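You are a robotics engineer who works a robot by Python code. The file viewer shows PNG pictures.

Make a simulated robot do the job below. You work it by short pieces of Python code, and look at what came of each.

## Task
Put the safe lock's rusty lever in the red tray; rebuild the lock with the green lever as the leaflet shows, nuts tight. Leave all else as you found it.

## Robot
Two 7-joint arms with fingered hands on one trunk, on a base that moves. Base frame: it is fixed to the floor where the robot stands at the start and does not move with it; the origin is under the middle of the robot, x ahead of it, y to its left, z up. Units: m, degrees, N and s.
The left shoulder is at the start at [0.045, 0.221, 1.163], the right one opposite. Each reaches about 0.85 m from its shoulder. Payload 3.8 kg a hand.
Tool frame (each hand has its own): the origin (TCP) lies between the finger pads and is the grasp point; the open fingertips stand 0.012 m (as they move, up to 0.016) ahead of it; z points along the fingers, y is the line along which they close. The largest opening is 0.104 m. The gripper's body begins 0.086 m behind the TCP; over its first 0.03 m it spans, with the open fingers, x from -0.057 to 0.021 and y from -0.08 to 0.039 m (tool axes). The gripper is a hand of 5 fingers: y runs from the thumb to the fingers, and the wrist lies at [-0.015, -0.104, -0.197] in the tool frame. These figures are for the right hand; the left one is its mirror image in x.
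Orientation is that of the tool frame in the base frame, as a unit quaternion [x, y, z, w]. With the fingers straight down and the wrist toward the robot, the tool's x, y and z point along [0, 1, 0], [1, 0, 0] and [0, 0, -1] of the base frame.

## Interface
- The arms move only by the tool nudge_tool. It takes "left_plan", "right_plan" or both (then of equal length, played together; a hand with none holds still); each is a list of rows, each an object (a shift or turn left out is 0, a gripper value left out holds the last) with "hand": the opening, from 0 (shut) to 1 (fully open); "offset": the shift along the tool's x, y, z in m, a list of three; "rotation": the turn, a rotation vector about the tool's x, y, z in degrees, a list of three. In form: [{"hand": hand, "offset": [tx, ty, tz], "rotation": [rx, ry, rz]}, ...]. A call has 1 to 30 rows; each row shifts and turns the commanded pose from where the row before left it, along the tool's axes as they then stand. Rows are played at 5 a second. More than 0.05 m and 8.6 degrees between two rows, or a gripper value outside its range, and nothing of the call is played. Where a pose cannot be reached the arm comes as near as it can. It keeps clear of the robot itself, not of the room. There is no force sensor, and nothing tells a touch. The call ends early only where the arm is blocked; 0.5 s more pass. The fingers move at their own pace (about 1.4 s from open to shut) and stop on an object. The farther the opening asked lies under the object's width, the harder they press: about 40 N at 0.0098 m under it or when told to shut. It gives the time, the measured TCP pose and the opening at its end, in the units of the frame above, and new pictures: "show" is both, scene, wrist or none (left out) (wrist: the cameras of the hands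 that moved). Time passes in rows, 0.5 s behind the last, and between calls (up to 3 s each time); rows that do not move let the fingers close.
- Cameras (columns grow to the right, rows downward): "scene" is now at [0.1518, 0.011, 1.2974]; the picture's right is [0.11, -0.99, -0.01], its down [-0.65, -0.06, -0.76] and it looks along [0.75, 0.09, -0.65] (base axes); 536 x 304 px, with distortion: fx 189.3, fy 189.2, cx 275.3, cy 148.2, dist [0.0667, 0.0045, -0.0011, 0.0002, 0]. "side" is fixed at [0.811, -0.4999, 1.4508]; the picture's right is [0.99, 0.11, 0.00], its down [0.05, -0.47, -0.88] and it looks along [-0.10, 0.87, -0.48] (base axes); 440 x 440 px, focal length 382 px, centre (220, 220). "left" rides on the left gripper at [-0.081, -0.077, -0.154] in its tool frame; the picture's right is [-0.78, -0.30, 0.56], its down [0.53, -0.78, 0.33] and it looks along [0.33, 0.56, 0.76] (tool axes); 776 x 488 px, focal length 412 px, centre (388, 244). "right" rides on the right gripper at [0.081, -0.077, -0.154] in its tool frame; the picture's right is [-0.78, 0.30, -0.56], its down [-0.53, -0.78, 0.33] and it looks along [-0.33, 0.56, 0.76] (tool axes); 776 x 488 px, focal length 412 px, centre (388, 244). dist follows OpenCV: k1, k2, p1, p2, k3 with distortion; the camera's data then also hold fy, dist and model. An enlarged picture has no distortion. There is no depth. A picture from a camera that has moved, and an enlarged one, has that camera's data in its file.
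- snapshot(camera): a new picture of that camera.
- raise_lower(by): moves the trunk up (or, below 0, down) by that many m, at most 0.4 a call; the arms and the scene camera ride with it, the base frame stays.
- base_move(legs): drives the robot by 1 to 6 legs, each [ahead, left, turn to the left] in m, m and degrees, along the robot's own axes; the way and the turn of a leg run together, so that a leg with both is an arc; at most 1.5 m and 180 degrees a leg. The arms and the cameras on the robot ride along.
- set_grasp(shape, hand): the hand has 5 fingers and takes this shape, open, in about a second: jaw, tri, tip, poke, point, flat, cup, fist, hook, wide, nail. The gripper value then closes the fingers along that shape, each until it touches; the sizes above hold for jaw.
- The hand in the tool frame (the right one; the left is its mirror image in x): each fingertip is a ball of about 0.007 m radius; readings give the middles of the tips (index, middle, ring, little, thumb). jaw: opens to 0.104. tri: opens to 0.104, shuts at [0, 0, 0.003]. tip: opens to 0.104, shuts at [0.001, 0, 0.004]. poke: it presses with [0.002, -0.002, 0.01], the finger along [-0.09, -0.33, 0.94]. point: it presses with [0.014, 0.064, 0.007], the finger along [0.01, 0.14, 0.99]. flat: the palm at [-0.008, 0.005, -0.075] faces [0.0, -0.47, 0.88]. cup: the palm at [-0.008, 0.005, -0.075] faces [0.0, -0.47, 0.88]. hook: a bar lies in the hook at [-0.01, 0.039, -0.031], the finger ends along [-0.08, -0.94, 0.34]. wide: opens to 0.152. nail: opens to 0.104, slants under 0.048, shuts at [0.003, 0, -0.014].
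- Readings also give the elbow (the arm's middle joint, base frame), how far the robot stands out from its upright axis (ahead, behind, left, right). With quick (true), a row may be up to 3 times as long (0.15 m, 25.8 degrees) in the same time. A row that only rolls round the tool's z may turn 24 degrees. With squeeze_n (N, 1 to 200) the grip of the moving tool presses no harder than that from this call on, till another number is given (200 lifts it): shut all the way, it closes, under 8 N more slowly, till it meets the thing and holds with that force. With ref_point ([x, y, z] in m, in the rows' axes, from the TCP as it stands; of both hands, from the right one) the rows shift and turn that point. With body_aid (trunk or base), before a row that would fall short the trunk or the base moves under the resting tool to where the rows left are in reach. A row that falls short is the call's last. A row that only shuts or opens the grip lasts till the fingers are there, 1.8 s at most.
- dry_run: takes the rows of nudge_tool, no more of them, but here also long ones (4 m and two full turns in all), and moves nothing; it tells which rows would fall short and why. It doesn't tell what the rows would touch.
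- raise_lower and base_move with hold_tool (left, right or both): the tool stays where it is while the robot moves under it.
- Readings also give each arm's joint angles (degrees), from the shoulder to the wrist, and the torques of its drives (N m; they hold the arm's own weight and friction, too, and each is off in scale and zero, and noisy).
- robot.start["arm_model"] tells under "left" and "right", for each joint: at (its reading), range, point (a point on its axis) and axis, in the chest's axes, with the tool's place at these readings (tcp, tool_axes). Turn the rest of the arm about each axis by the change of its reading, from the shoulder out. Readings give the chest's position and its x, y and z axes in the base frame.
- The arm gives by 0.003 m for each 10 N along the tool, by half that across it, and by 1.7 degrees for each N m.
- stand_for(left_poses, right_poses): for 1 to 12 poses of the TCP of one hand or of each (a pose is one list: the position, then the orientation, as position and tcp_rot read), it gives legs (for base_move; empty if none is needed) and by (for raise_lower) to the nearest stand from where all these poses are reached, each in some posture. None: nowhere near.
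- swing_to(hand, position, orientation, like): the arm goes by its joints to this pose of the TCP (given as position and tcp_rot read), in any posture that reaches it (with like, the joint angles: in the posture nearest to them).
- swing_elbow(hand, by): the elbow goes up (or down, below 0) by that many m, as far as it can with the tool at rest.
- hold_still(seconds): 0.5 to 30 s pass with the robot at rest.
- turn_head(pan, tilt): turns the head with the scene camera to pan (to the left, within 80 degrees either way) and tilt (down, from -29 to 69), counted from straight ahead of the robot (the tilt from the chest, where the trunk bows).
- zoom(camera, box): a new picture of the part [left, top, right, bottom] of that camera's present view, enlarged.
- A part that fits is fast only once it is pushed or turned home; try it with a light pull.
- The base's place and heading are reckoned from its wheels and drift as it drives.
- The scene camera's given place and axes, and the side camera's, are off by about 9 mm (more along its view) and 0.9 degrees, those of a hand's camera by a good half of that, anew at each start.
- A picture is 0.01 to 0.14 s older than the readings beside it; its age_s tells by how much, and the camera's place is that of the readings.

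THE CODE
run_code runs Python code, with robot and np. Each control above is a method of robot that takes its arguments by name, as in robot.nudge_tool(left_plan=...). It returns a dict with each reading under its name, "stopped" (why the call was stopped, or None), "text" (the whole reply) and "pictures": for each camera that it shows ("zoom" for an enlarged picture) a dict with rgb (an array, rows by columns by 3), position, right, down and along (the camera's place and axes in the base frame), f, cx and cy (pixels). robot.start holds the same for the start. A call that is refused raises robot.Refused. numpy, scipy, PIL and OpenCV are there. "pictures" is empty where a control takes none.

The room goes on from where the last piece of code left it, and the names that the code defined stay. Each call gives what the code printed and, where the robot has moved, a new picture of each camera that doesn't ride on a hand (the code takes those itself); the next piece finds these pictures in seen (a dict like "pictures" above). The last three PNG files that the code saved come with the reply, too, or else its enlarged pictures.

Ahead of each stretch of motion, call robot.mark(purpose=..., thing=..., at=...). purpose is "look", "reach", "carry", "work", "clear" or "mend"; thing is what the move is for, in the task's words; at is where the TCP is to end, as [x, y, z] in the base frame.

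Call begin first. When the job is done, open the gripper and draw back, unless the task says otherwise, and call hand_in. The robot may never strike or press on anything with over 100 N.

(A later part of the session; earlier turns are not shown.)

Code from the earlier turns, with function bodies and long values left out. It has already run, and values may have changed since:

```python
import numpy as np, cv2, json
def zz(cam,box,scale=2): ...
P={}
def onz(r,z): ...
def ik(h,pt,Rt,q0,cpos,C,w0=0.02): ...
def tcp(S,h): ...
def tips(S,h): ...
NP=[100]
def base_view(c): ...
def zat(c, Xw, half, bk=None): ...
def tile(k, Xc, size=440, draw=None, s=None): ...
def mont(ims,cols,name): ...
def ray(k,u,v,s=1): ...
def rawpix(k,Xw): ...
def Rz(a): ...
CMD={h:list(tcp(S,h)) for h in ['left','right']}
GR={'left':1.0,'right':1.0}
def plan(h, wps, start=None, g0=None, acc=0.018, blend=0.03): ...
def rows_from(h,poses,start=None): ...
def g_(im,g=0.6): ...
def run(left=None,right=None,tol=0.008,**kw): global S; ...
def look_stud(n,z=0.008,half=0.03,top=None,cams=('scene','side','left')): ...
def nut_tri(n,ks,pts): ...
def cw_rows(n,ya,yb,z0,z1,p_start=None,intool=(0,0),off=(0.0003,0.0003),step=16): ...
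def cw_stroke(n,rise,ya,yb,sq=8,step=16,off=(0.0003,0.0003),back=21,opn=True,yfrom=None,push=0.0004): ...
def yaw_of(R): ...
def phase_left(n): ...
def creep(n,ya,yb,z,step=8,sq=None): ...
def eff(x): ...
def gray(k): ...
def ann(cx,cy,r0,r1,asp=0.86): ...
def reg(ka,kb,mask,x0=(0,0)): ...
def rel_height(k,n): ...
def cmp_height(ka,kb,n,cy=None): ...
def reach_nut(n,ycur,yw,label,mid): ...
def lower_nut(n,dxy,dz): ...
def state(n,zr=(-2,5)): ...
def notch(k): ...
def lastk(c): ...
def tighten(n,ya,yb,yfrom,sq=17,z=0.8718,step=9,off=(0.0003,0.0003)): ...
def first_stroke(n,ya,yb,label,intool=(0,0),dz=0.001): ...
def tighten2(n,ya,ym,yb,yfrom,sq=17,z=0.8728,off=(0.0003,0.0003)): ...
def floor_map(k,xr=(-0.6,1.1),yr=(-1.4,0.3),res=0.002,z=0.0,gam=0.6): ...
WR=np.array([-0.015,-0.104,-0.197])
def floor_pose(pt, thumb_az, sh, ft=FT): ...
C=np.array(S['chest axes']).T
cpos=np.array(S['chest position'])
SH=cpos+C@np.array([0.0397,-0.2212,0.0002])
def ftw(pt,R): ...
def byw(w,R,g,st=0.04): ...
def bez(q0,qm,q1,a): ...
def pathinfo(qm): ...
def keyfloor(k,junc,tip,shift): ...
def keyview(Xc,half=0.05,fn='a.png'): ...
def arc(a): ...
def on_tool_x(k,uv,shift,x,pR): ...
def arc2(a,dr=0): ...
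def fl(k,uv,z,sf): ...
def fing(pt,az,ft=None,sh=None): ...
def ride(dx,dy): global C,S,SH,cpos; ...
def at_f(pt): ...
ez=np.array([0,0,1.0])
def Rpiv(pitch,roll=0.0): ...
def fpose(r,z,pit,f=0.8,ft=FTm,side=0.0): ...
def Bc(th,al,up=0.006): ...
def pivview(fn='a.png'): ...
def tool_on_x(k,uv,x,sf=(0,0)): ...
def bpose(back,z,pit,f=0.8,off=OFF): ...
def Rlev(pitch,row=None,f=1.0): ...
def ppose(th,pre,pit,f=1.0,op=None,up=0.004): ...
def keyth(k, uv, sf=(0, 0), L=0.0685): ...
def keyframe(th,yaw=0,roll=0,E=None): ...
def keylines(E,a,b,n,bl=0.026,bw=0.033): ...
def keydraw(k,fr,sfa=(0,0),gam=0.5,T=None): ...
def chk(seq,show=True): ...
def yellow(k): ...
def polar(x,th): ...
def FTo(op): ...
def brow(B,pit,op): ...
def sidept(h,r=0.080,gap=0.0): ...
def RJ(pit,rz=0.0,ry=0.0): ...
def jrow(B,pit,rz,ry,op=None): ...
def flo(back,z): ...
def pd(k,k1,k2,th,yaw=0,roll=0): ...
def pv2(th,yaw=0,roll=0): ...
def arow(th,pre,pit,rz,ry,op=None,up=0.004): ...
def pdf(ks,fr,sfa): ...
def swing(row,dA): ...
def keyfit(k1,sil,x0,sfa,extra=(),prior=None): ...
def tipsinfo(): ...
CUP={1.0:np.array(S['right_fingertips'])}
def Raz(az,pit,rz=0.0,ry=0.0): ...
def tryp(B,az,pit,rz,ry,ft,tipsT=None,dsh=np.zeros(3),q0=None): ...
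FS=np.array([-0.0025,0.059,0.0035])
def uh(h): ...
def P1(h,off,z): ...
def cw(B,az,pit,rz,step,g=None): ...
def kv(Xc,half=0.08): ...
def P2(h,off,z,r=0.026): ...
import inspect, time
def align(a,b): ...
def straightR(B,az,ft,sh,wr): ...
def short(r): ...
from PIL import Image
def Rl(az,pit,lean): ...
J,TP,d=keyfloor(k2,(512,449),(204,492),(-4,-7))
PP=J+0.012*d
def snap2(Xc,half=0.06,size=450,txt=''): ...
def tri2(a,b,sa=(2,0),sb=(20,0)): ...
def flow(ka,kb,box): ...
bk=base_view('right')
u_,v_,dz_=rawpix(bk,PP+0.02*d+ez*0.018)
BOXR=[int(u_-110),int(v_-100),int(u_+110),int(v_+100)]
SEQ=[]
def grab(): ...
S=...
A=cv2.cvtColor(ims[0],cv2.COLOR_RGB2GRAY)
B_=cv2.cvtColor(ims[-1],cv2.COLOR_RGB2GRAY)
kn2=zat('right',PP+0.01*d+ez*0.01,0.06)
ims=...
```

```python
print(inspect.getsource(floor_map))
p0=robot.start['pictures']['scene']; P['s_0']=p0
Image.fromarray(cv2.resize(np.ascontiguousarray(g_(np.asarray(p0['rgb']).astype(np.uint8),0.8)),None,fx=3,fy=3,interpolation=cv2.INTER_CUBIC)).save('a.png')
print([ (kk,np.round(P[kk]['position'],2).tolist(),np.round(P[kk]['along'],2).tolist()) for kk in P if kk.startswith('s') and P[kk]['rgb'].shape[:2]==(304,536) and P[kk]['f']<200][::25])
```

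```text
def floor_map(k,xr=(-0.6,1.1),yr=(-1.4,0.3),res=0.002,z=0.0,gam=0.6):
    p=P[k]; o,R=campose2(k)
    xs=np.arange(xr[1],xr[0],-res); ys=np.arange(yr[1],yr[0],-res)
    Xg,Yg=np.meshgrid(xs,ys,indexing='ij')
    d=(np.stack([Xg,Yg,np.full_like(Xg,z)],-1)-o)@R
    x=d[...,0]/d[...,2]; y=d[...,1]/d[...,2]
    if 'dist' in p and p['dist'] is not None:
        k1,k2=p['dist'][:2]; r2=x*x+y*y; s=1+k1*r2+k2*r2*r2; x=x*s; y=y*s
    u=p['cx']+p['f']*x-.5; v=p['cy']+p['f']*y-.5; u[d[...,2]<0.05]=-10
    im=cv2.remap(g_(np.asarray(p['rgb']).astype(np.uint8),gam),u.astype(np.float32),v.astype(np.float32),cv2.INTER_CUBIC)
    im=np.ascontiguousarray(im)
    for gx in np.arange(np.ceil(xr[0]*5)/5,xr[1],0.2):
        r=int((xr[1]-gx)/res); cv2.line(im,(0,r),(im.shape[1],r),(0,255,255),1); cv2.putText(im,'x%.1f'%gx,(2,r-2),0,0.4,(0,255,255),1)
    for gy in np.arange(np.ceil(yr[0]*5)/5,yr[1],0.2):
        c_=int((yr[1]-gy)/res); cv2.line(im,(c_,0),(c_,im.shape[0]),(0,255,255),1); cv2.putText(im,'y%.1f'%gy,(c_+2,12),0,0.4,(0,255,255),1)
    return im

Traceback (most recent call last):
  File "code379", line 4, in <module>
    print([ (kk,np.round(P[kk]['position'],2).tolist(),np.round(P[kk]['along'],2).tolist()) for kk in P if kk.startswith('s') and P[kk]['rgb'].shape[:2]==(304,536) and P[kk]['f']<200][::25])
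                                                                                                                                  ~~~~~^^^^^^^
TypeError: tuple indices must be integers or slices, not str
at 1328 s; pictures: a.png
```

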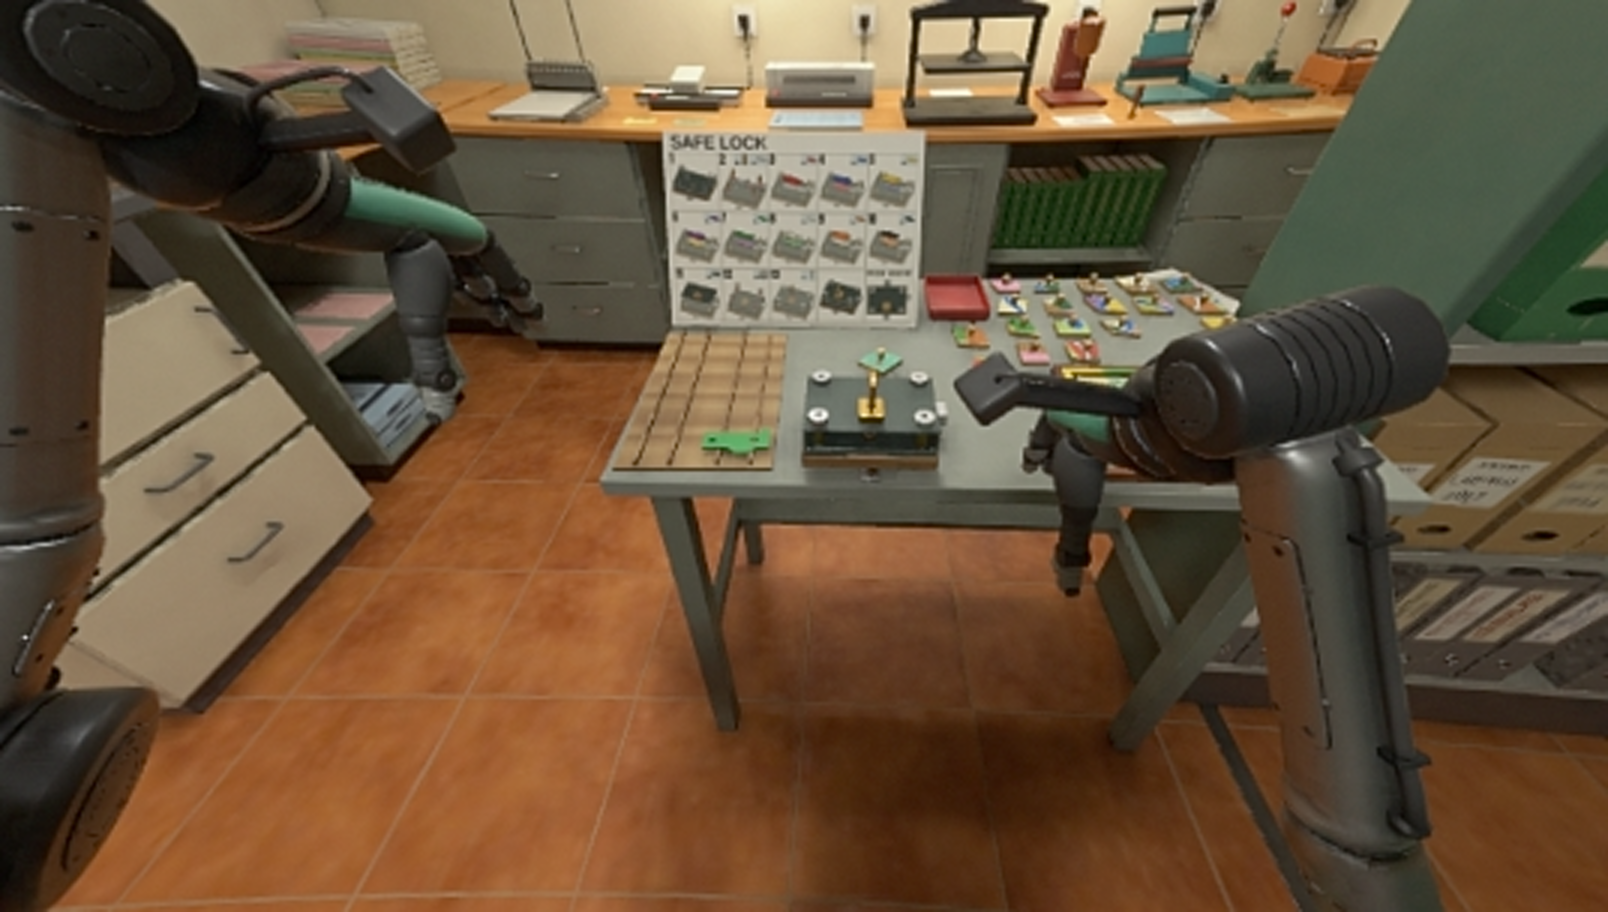

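```python
ks=[kk for kk in P if isinstance(P[kk],dict) and kk.startswith('s') and np.asarray(P[kk]['rgb']).shape[:2]==(304,536) and P[kk]['f']<200 and 'dist' in P[kk]]
print(len(ks))
sel=[kk for kk in ks if P[kk]['position'][2]>1.15 and P[kk]['position'][0]>0.3]
print(len(sel),[(kk,np.round(P[kk]['position'],2).tolist(),np.round(P[kk]['along'],2).tolist()) for kk in sel[::30]])
maps=[floor_map(kk,xr=(0.55,1.15),yr=(-0.8,0.2),res=0.001,z=0.8013,gam=0.8) for kk in sel[::4]]
med=np.median(np.array(maps),axis=0).astype(np.uint8)
mont([med,maps[-1]],1,'a.png')
```

```text
192
96 [('s101', [0.47, -0.09, 1.3], [0.75, 0.09, -0.65]), ('s365', [0.44, -0.09, 1.39], [0.8, 0.09, -0.6]), ('s821', [0.44, -0.09, 1.39], [0.8, 0.09, -0.6]), ('s1033', [0.45, -0.09, 1.39], [0.8, 0.09, -0.6])]
at 1328 s; pictures: a.png
```

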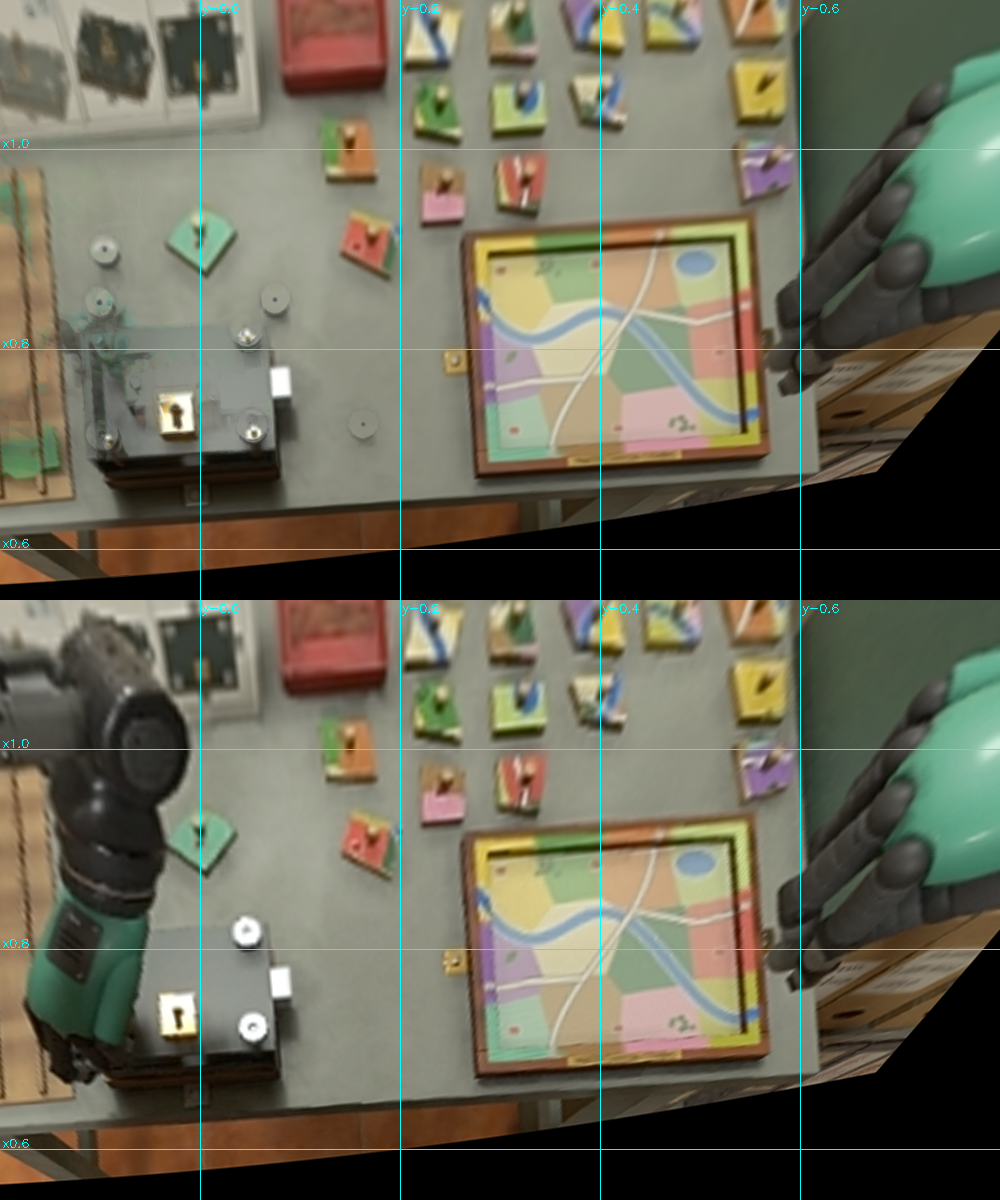

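```python
k2='s1440'
J,TP,d=keyfloor(k2,(578,386),(152,502),(3,-3)); n=np.array([-d[1],d[0],0])
FR=np.array([-0.0275,0.0601,0.0]); 
RP=Rl(86,42,12)
Bp=TP-0.008*d-0.0135*n; Bp[2]=0.0092
pP=Bp-RP@FR
TJ=np.array(S['right_fingertips'])
print(np.round(TJ@RP.T+pP,4).tolist(),'reach',np.linalg.norm(pP+RP@WR-SH))
rows=plan('right',[(pP+ez*0.010,RP,None,0.02),(pP,RP,None,0.005)])
for p,R,g in rows: print(np.round(TJ[1:4]@R.T+p,3).tolist())
print(robot.dry_run(right_plan=rows_from('right',[(p,R,None) for p,R,g in rows]))['text'])
```

```text
junction [ 0.5875 -0.5835  0.004 ] tip [ 0.5836 -0.514   0.004 ] len 0.0697 az 93.2
[[0.6307, -0.5199, 0.0156], [0.6149, -0.5187, 0.0106], [0.5976, -0.5212, 0.0092], [0.5779, -0.5301, 0.0219], [0.6144, -0.4323, 0.091]] reach 0.6161827634449518
[[0.598, -0.559, 0.022], [0.58, -0.561, 0.022], [0.561, -0.57, 0.035]]
[[0.605, -0.542, 0.022], [0.588, -0.544, 0.021], [0.568, -0.553, 0.034]]
[[0.612, -0.525, 0.021], [0.595, -0.528, 0.02], [0.575, -0.537, 0.032]]
[[0.615, -0.519, 0.019], [0.597, -0.522, 0.018], [0.578, -0.531, 0.03]]
[[0.615, -0.519, 0.015], [0.598, -0.521, 0.014], [0.578, -0.53, 0.026]]
[[0.615, -0.519, 0.011], [0.598, -0.521, 0.009], [0.578, -0.53, 0.022]]
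every row is in reach
right fingertips at the last pose, as now bent (base frame): [[0.631, -0.52, 0.015], [0.615, -0.519, 0.01], [0.597, -0.521, 0.009], [0.579, -0.53, 0.022], [0.615, -0.432, 0.091]]
at 1328 s; pictures: scene, side
```

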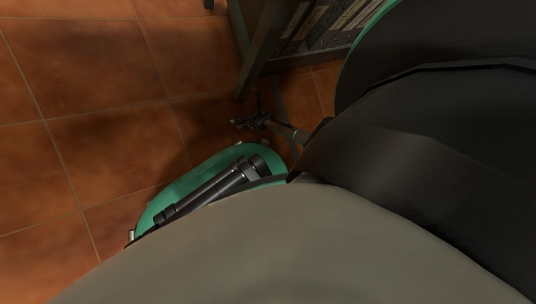

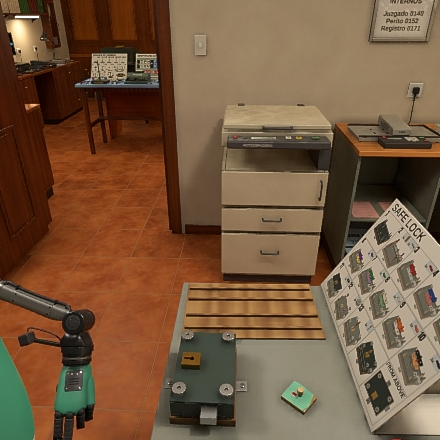

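```python
bx,by,bh=S['robot x, y, heading']; RB=Rz(bh); PB=np.array([bx,by,0]); SHb=RB.T@(SH-PB); print(SHb)
q_now=np.array(S['right_joint angles'],float)
for ang in (-15,-30,-45):
  for rad in (0.125,0.14):
    Bb=np.array([SHb[0]+rad*np.cos(np.radians(ang)),SHb[1]+rad*np.sin(np.radians(ang)),0.0062]); B=PB+RB@Bb
    out=[]
    for az in (-35,-20,-5):
      for pit in (50,56):
        R=Rl(az+bh,pit,-2); p=B-R@FS
        Rm=Rl(az+bh,46,0); pm=B+ez*0.025-Rm@FS
        r=robot.dry_run(right_plan=rows_from('right',[(pm,Rm,None),(p,R,None)]))
        out.append('%d/%d %.4f %s'%(az,pit,np.linalg.norm(p+R@WR-SH),short(r).replace('short by ','')[:16]))
    print(ang,rad,np.round(Bb[:2],3),' | '.join(out))
```

```text
[ 0.1537 -0.2197  0.869 ]
-15 0.125 [ 0.274 -0.252] -35/50 0.6143 body/none 0.009  | -35/56 0.6184 body/none 0.009  | -20/50 0.6136 body/none 0.005  | -20/56 0.6174 body/none 0.005  | -5/50 0.6135 body/post 0.001  | -5/56 0.6174 body/none 0.001 
-15 0.14 [ 0.289 -0.256] -35/50 0.6165 body/post 0.013  | -35/56 0.6200 body/none 0.013  | -20/50 0.6157 body/post 0.009  | -20/56 0.6188 body/none 0.009  | -5/50 0.6156 body/post 0.001  | -5/56 0.6188 body/none 0.001 
-30 0.125 [ 0.262 -0.282] -35/50 0.6136 body/post 0.015  | -35/56 0.6174 body/none 0.015  | -20/50 0.6135 body/post 0.006  | -20/56 0.6174 body/none 0.006  | -5/50 0.6141 OK | -5/56 0.6184 OK
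-30 0.14 [ 0.275 -0.29 ] -35/50 0.6157 body/post 0.017  | -35/56 0.6188 body/none 0.017  | -20/50 0.6156 body/post 0.006  | -20/56 0.6188 body/post 0.006  | -5/50 0.6162 OK | -5/56 0.6199 other/post 0.003
-45 0.125 [ 0.242 -0.308] -35/50 0.6135 body/post 0.019  | -35/56 0.6174 body/none 0.019  | -20/50 0.6141 body/post 0.003  | -20/56 0.6184 body/none 0.003  | -5/50 0.6153 OK | -5/56 0.6203 other/post 0.004
-45 0.14 [ 0.253 -0.319] -35/50 0.6156 body/post 0.018  | -35/56 0.6188 body/post 0.018  | -20/50 0.6162 OK | -20/56 0.6199 OK | -5/50 0.6176 OK | -5/56 0.6221 other/post 0.008
at 1328 s; pictures: scene, side
```

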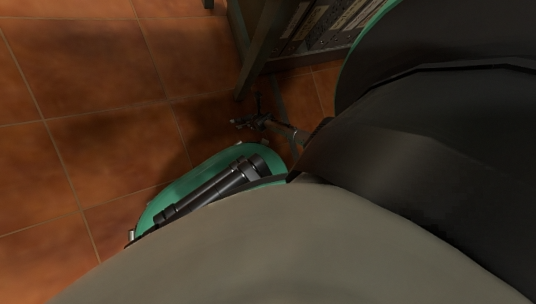

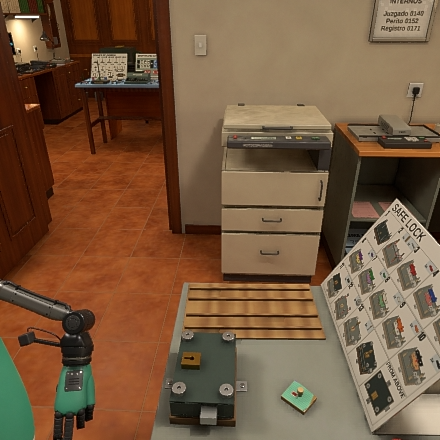

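```python
def leg_to(pose0,pose1):
    th=np.radians(pose1[2]-pose0[2]); v=Rz(pose0[2])[:2,:2].T@(np.array(pose1[:2])-np.array(pose0[:2]))
    V=np.eye(2) if abs(th)<1e-6 else np.array([[np.sin(th),-(1-np.cos(th))],[1-np.cos(th),np.sin(th)]])/th
    a=np.linalg.solve(V,v); return [float(a[0]),float(a[1]),float(pose1[2]-pose0[2])]
def drive(poses):
    global S,SH,C,cpos,RB,PB
    p0=list(S['robot x, y, heading']); legs=[]
    for p1 in poses: legs.append(leg_to(p0,p1)); p0=p1
    S=robot.base_move(legs=legs)
    print(np.round(legs,4).tolist(),S['stopped'],S['robot x, y, heading'],S['stands out'],S['time'])
    for h in ('left','right'): CMD[h]=[x.copy() for x in tcp(S,h)]
    C=np.array(S['chest axes']).T; cpos=np.array(S['chest position']); SH=cpos+C@np.array([0.0397,-0.2212,0.0002])
    bx,by,bh=S['robot x, y, heading']; RB=Rz(bh); PB=np.array([bx,by,0])
robot.mark(purpose='mend',thing='key on the floor',at=[float(a) for a in pP])
run(right=[(p,R,None) for p,R,g in rows]); print(np.round(tips(S,'right')[:3],4).tolist())
ims=snap2(TP-0.03*d,0.08,txt='placed')
fb=RB.T@(tips(S,'right')[2]-PB); f0=tips(S,'right')[2]
f1=f0+0.050*uh(200); f2=f1+0.054*uh(243)
poses=[list((f-Rz(hh)@fb)[:2])+[hh] for f,hh in ((f1,16.1),(f2,12.0))]
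robot.mark(purpose='mend',thing='key on the floor',at=[float(a) for a in pP+f2-f0])
drive(poses); print(f2,np.round(tips(S,'right')[:3],4).tolist())
k2,k=kv(f2+np.array([0.03,-0.01,-0.005]),0.08)
mont(ims,2,'b.png')
```

```text
right t=1329.7 cmd=[ 0.6192 -0.4779  0.0543] err_mm=[ 1.1 -0.5 -1.2] err_deg=[ 0.05 -0.07 -0.15] w=0.1042 q=[27.1, 5.3, -11.5, 26.2, 8.3, -8.9, 118.1] tq=[2.27, 0.72, 1.57, 1.77, -0.3, 0.33, 0.1] stopped=None
[[0.6318, -0.5203, 0.0144], [0.6159, -0.5191, 0.0094], [0.5986, -0.5216, 0.008]]
[[-0.0323, 0.0194, -4.0], [-0.0173, -0.0192, -4.1]] None [0.1817, -0.4036, 12.2] [0.409, 0.377, 0.562, 0.328] 1332.2
[ 0.5271 -0.5868  0.008 ] [[0.5603, -0.5893, 0.0152], [0.5448, -0.5859, 0.0102], [0.527, -0.5848, 0.0097]]
[[0.5603, -0.5893, 0.0152], [0.5448, -0.5859, 0.0102], [0.527, -0.5848, 0.0097]]
at 1332 s; pictures: scene, side, a.png, b.png
```

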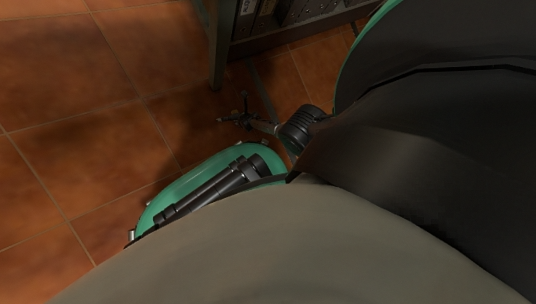

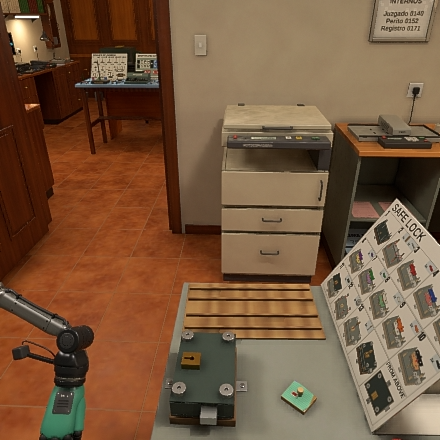

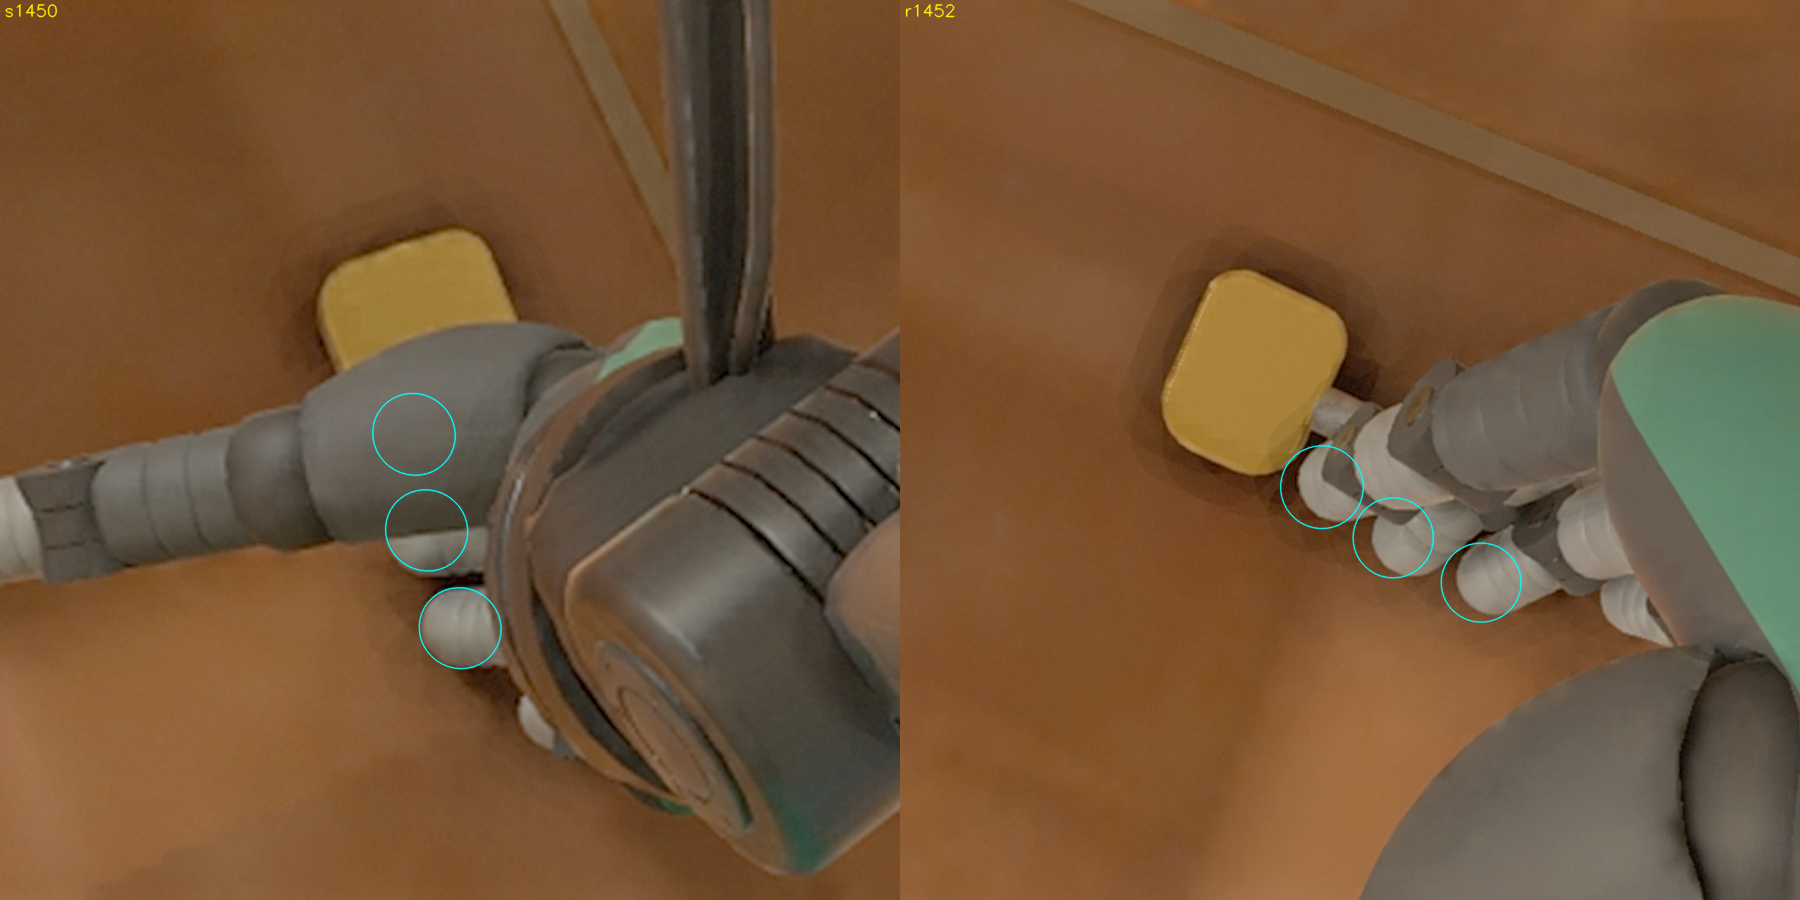

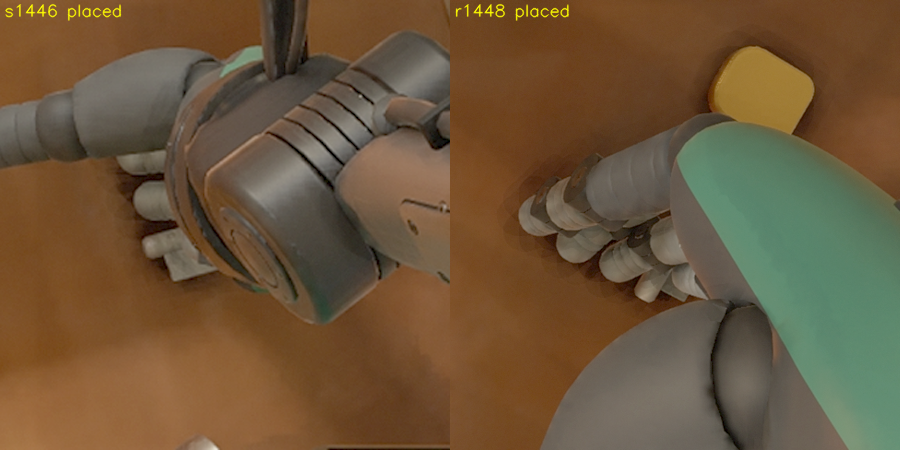

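```python
a=onz(ray(k,420-16,405),0.007); b=onz(ray(k,287-16,343),0.007); print(a,b,np.linalg.norm(a-b),np.degrees(np.arctan2(*(b-a)[1::-1])))
e1=onz(ray(k,313-16,283),0.007); e2=onz(ray(k,265-16,395),0.007); print('edge az',np.degrees(np.arctan2(*(e2-e1)[1::-1]))-90)
e1=onz(ray(k2,340,266),0.007); e2=onz(ray(k2,450,228),0.007); print('scene edge az',np.degrees(np.arctan2(*(e1-e2)[1::-1]))-90,(e1+e2)/2)
```

```text
[ 0.5681 -0.6007  0.007 ] [ 0.5933 -0.6011  0.007 ] 0.025202656528423812 -1.040720886323461
edge az -0.4132672462394993
scene edge az 0.6320930178487743 [ 0.5931 -0.6008  0.007 ]
at 1332 s; pictures: none, as the robot has not moved
```

```python
p_,R_=tcp(S,'right')
def onplane_tool(k,u,v,x):
    o,dd=ray(k,u,v); o=R_.T@(o-p_); dd=R_.T@dd; t=(x-o[0])/dd[0]; return o+t*dd
for nm,(u,v) in (('DIP',(445,440)),('PIP',(517,408))):
    for x in (0.012,0.0135,0.015): print(nm,x,np.round(onplane_tool(k,u-16,v,x),4))
J=np.array([0.568,-0.6008,0.004]); AZK=0.0
for hd,pb in ((12,(0.260,-0.300)),(9,(0.262,-0.292)),(6,(0.264,-0.286))):
    B=PB+RB@np.array([pb[0],pb[1],0.0062]); out=[]
    for pit in (50,54,57):
        R=Rl(AZK-hd+S['robot x, y, heading'][2],pit,-3); p=B-R@FS
        Rm=Rl(AZK-hd+S['robot x, y, heading'][2]+10,46,0); pm=B+ez*0.03-Rm@FS
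        r=robot.dry_run(right_plan=rows_from('right',[(pm,Rm,None),(p+ez*0.015,R,None),(p,R,None)]))
        q,e=ik('right',p,R,np.array([17,1,24,30,18,-15,160.]),cpos,C)
        out.append('%d %.4f %s q=%s'%(pit,np.linalg.norm(p+R@WR-SH),short(r).replace('short by ','')[:16],np.round(q).astype(int).tolist()))
    print(hd,pb,' | '.join(out))
```

```text
DIP 0.012 [ 0.012   0.0585 -0.0069]
DIP 0.0135 [ 0.0135  0.0553 -0.0105]
DIP 0.015 [ 0.015   0.0521 -0.0141]
PIP 0.012 [ 0.012   0.0529 -0.0282]
PIP 0.0135 [ 0.0135  0.0498 -0.0312]
PIP 0.015 [ 0.015   0.0468 -0.0343]
12 (0.26, -0.3) 50 0.6166 OK q=[22, 4, 11, 28, 51, -10, 133] | 54 0.6187 OK q=[24, -1, 37, 25, 70, -13, 88] | 57 0.6214 OK q=[28, -3, 58, 21, 76, -18, 61]
9 (0.262, -0.292) 50 0.6161 OK q=[22, 4, 9, 28, 50, -11, 133] | 54 0.6183 OK q=[24, -2, 35, 26, 70, -13, 88] | 57 0.6210 OK q=[27, -3, 56, 21, 75, -18, 61]
6 (0.264, -0.286) 50 0.6159 OK q=[22, 4, 8, 29, 50, -11, 131] | 54 0.6181 OK q=[24, -2, 33, 26, 69, -14, 87] | 57 0.6209 OK q=[27, -3, 54, 21, 75, -18, 60]
at 1332 s; pictures: scene, side
```

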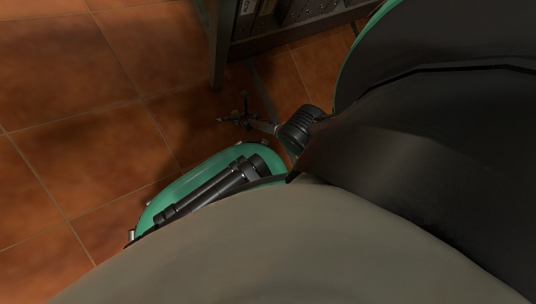

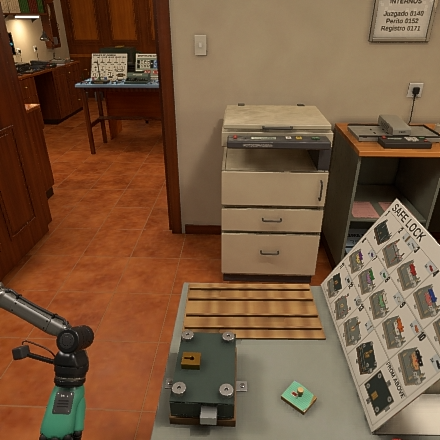

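```python
robot.mark(purpose='mend',thing='key on the floor',at=[0.587,-0.60,0.065])
p0,R0=CMD['right']
Rm=Rl(AZK+12,47,0); pm=PB+RB@np.array([0.295,-0.29,0.05])-Rm@FS
rows=plan('right',[(p0+np.array([0,0.003,0.018]),R0,None,0.015),(pm,Rm,None,0.035)])
rows=[(p,R,None) for p,R,g in rows]
r=robot.dry_run(right_plan=rows_from('right',rows)); print(len(rows),short(r))
if short(r)=='OK':
    run(right=rows)
    S=robot.set_grasp(shape='cup',hand='right'); GR['right']=1.0; print(S['stopped']); print(np.round(tips(S,'right'),3).tolist())
    PP=J-0.012*uh(AZK)
    drive([list((PP-Rz(10.5)@np.array([0.261,-0.296,0]))[:2])+[10.5]])
    k2,k=kv(PP,0.09)
```

```text
13 OK
right t=1335.4 cmd=[ 0.5687 -0.6193  0.0955] err_mm=[-1.1  0.6 -0.1] err_deg=[-0.09  0.06  0.  ] w=0.1039 q=[12.8, -0.3, 12.8, 55.7, 11.8, -28.6, 158.3] tq=[0.31, 2.23, 2.16, 4.41, 0.02, 0.23, 0.12] stopped=None
None
[[0.489, -0.657, 0.041], [0.478, -0.631, 0.03], [0.476, -0.601, 0.039], [0.483, -0.576, 0.064], [0.532, -0.685, 0.09]]
[[0.0715, 0.0326, -1.8]] None [0.2409, -0.3529, 10.6] [0.409, 0.379, 0.562, 0.363] 1338.6
[[0.5467, -0.6183, 0.0419], [0.5332, -0.5929, 0.0306], [0.5316, -0.5637, 0.0397]]
at 1339 s; pictures: scene, side, a.png
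```

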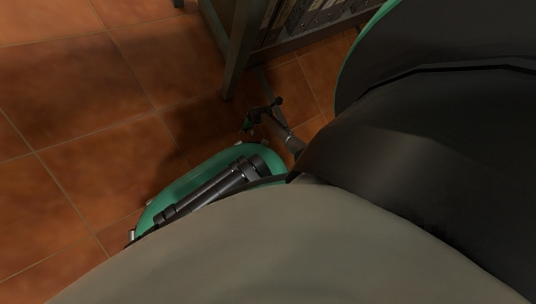

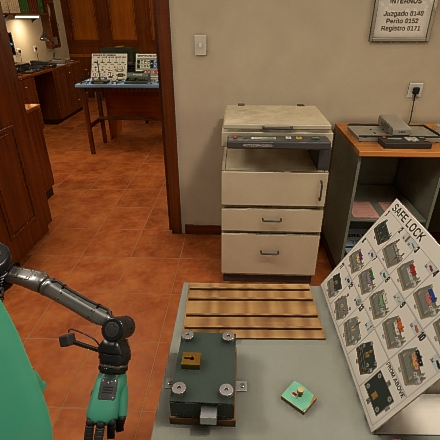

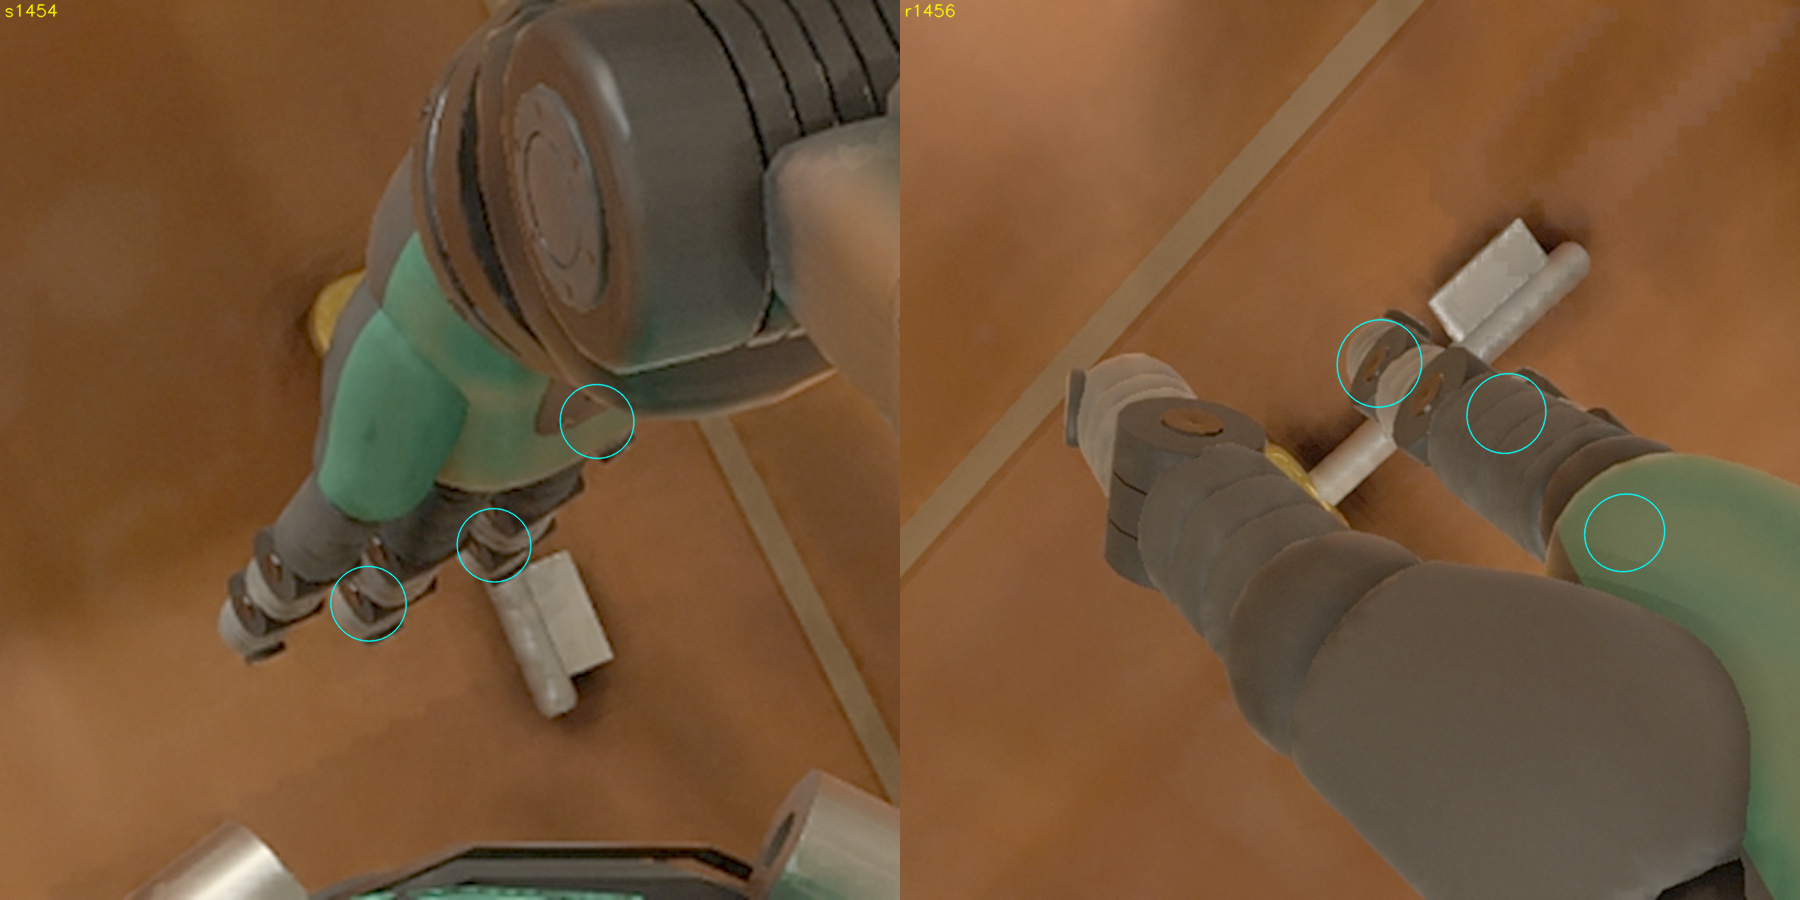

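```python
f_=P[k]['f']; Jr,Tr,dr=keyfloor(k,(417,490),(683,252),(0.0095*f_,0.002*f_))
Js,Ts,ds=keyfloor(k2,(508,590),(560,713),(2,-2))
dK=dr; TPk=(Tr+Ts)/2; J=TPk-0.069*dK; print('junction',J)
AZK=np.degrees(np.arctan2(-dK[1],-dK[0])); uK=-dK; nK=np.array([-uK[1],uK[0],0])
RS=Rl(AZK,54,-3)
FI=np.array([[0.0061,0.0578,0.0029],[-0.0105,0.0588,0.0041]]); FCu=np.array([[0.014,0.057,0.0003],[-0.0097,0.0635,0.0068]])
PP=J+0.0122*dK
PS=PP-RS@FCu[1]+0.0112*nK; PS[2]=0.0066-(RS@FI.mean(0))[2]
for nm,TT in (('cup',FCu),('jaw',FI)):
    print(nm,[(round(float((w-J)@dK*1000),1),round(float((w-J)@nK*1000),1),round(float(w[2]*1000),1)) for w in TT@RS.T+PS])
print('reach',np.linalg.norm(PS+RS@WR-SH), RB.T@(PP-PB))
hov=PS+ez*0.0135
rows=plan('right',[(hov+ez*0.006,RS,None,0.012),(hov,RS,None,0.005)]); N=len(rows)
rows=[(p,R,max(0.02,1-0.98*(i+1)/min(N,7))) for i,(p,R,g) in enumerate(rows)]
vs=sorted(CUP)
for p,R,g in rows:
    T=np.array([[np.interp(g,vs,[CUP[v][i,j] for v in vs]) for j in range(3)] for i in range(5)]); print(round(g,2),np.round(T[:3]@R.T+p,3).tolist())
print(robot.dry_run(right_plan=rows_from('right',rows+[(PS,RS,None)]))['text'])
```

```text
junction [ 0.5677 -0.6011  0.004 ] tip [ 0.4988 -0.5994  0.004 ] len 0.0688 az 178.6
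junction [ 0.5253 -0.5982  0.004 ] tip [ 0.4991 -0.5976  0.004 ] len 0.0262 az 178.8
junction [ 0.5679 -0.6002  0.004 ]
cup [(13.6, -12.9, 8.7), (12.2, 11.2, 0.9)]
jaw [(12.0, -4.9, 6.9), (11.6, 11.7, 6.3)]
reach 0.619219575664207 [ 0.264  -0.3007  0.004 ]
0.86 [[0.544, -0.617, 0.037], [0.536, -0.591, 0.027], [0.536, -0.562, 0.036]]
0.72 [[0.544, -0.616, 0.033], [0.539, -0.589, 0.023], [0.537, -0.562, 0.033]]
0.58 [[0.544, -0.615, 0.031], [0.54, -0.588, 0.019], [0.539, -0.562, 0.031]]
0.44 [[0.547, -0.613, 0.029], [0.544, -0.588, 0.017], [0.543, -0.561, 0.028]]
0.3 [[0.55, -0.612, 0.028], [0.549, -0.587, 0.017], [0.547, -0.562, 0.027]]
0.16 [[0.553, -0.611, 0.027], [0.554, -0.588, 0.019], [0.552, -0.564, 0.029]]
0.02 [[0.557, -0.612, 0.031], [0.559, -0.589, 0.022], [0.558, -0.566, 0.032]]
0.02 [[0.554, -0.613, 0.027], [0.557, -0.59, 0.019], [0.557, -0.566, 0.029]]
0.02 [[0.554, -0.613, 0.023], [0.557, -0.59, 0.014], [0.556, -0.566, 0.025]]
every row is in reach
right fingertips at the last pose, as now bent (base frame): [[0.51, -0.616, -0.008], [0.503, -0.587, -0.019], [0.506, -0.558, -0.008], [0.511, -0.534, 0.02], [0.533, -0.654, 0.041]]
at 1339 s; pictures: scene, side
```

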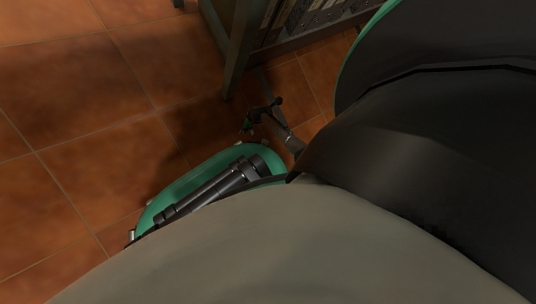

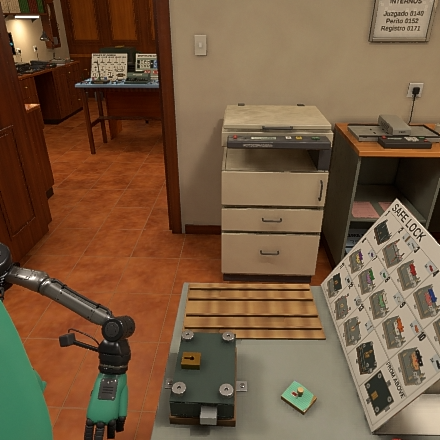

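```python
def pickpose(J,dK,pit=53,lean=-5,s=0.0125,side=0.0105,z=0.0063):
    uK=-dK; nK=np.array([-uK[1],uK[0],0]); R=Rl(np.degrees(np.arctan2(uK[1],uK[0])),pit,lean)
    p=J+s*dK+side*nK-R@FCu[1]; p[2]=z-(R@FI.mean(0))[2]
    for nm,TT in (('cup',FCu),('jaw',FI)):
        print(nm,[(round(float((w-J)@dK*1000),1),round(float((w-J)@nK*1000),1),round(float(w[2]*1000),1)) for w in TT@R.T+p])
    print('reach',np.linalg.norm(p+R@WR-SH)); return p,R
PS,RS=pickpose(J,dK)
hov=PS+ez*0.0135
rows=plan('right',[(hov+ez*0.008,RS,None,0.012),(hov,RS,None,0.005)]); N=len(rows)
rows=[(p,R,max(0.02,1-0.98*(i+1)/min(N,6))) for i,(p,R,g) in enumerate(rows)]
r=robot.dry_run(right_plan=rows_from('right',rows+[(PS,RS,None)])); print(N,short(r))
if short(r)=='OK':
    robot.mark(purpose='mend',thing='key on the floor',at=[float(a) for a in PS])
    run(right=rows); tipsinfo()
    k2,k=kv(J+0.02*dK,0.06)
```

```text
cup [(13.8, -13.9, 7.8), (12.5, 10.5, 0.8)]
jaw [(12.2, -5.8, 6.3), (11.8, 10.8, 6.3)]
reach 0.6198561583052024
9 OK
right t=1340.8 cmd=[ 0.5881 -0.6047  0.0681] err_mm=[-0.2  0.6  0.4] err_deg=[-0.22 -0.06 -0.17] w=0.0 q=[14.8, 8.7, -3.8, 38.5, 52.3, -8.1, 148.9] tq=[-0.32, 2.92, 2.22, 2.96, -0.21, 0.24, 0.16] stopped=None
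cup 0.0 [[0.0131, 0.0558, -0.0001], [-0.0095, 0.0604, 0.0075], [-0.0316, 0.0549, 0.002], [-0.0547, 0.0406, -0.0155], [0.0508, 0.0419, -0.0353]] spacing [0.0243 0.0234 0.0323] L [0.2551 0.2624 0.2552 0.2354 0.2275]
[[0.554, -0.6125, 0.023], [0.558, -0.5894, 0.0167], [0.5575, -0.568, 0.0262]]
at 1341 s; pictures: scene, side, a.png
```

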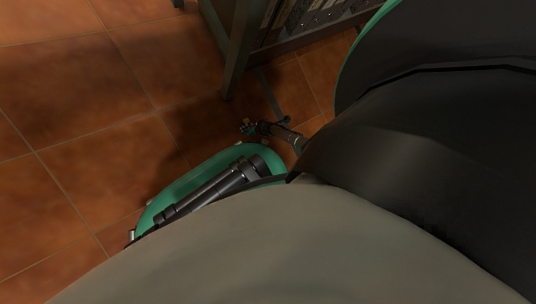

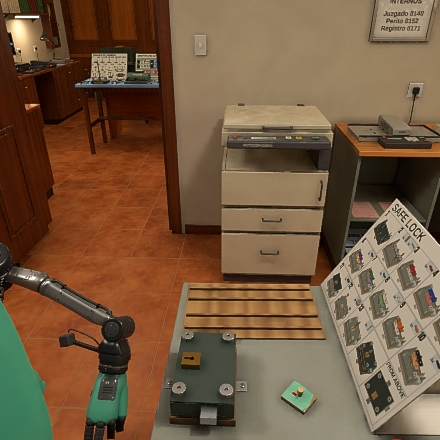

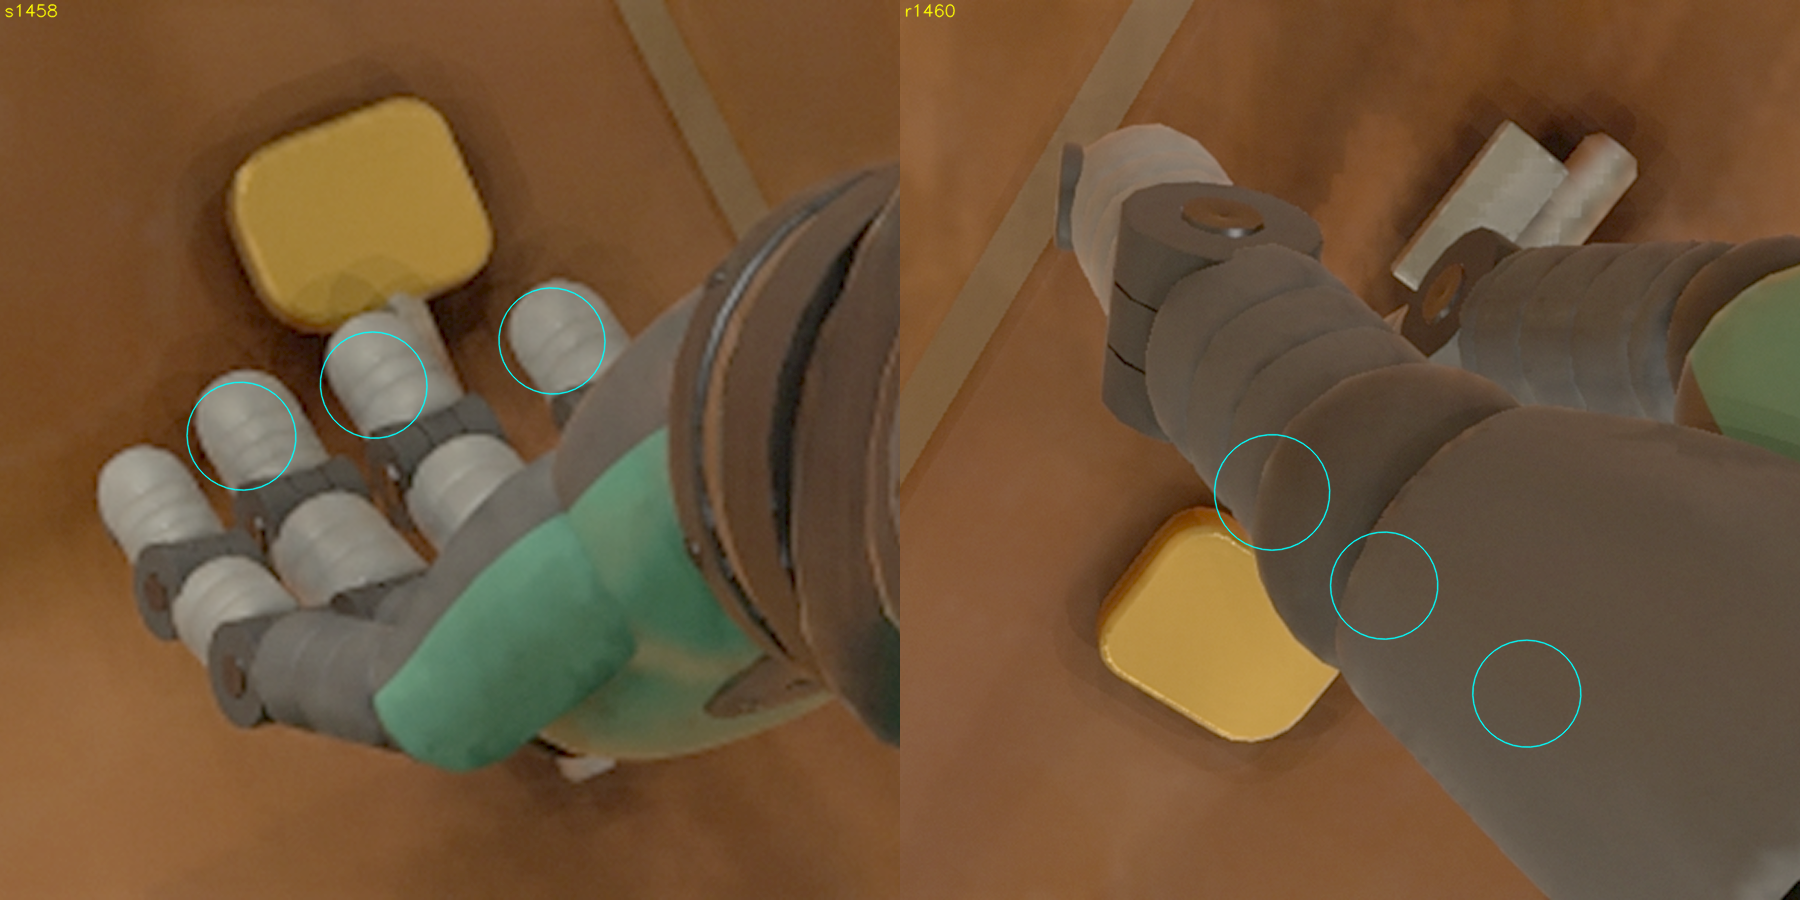

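```python
Tt=tips(S,'right')
mi=onz(ray(k2,376,360),Tt[1][2]); ix=onz(ray(k2,556,326),Tt[0][2])
c1=onz(ray(k2,250,165),0.007); c2=onz(ray(k2,400,97),0.007)
sl=onz(ray(k2,252,262),0.007); sr=onz(ray(k2,472,175),0.007); eR=onz(ray(k2,446,350),0.004); jn=onz(ray(k2,403,295),0.007)
nK=np.array([dK[1],-dK[0],0])
for nm,w in (('middle',mi),('index',ix),('bowL',sl),('bowR',sr),('shankR',eR),('junc',jn)): print(nm,round(float((w-J)@dK*1000),1),round(float((w-J)@nK*1000),1))
```

```text
middle 7.3 9.0
index 12.0 -13.9
bowL -11.5 17.0
bowR -12.3 -15.7
shankR 8.1 -3.8
junc -0.5 -0.4
at 1341 s; pictures: none, as the robot has not moved
```

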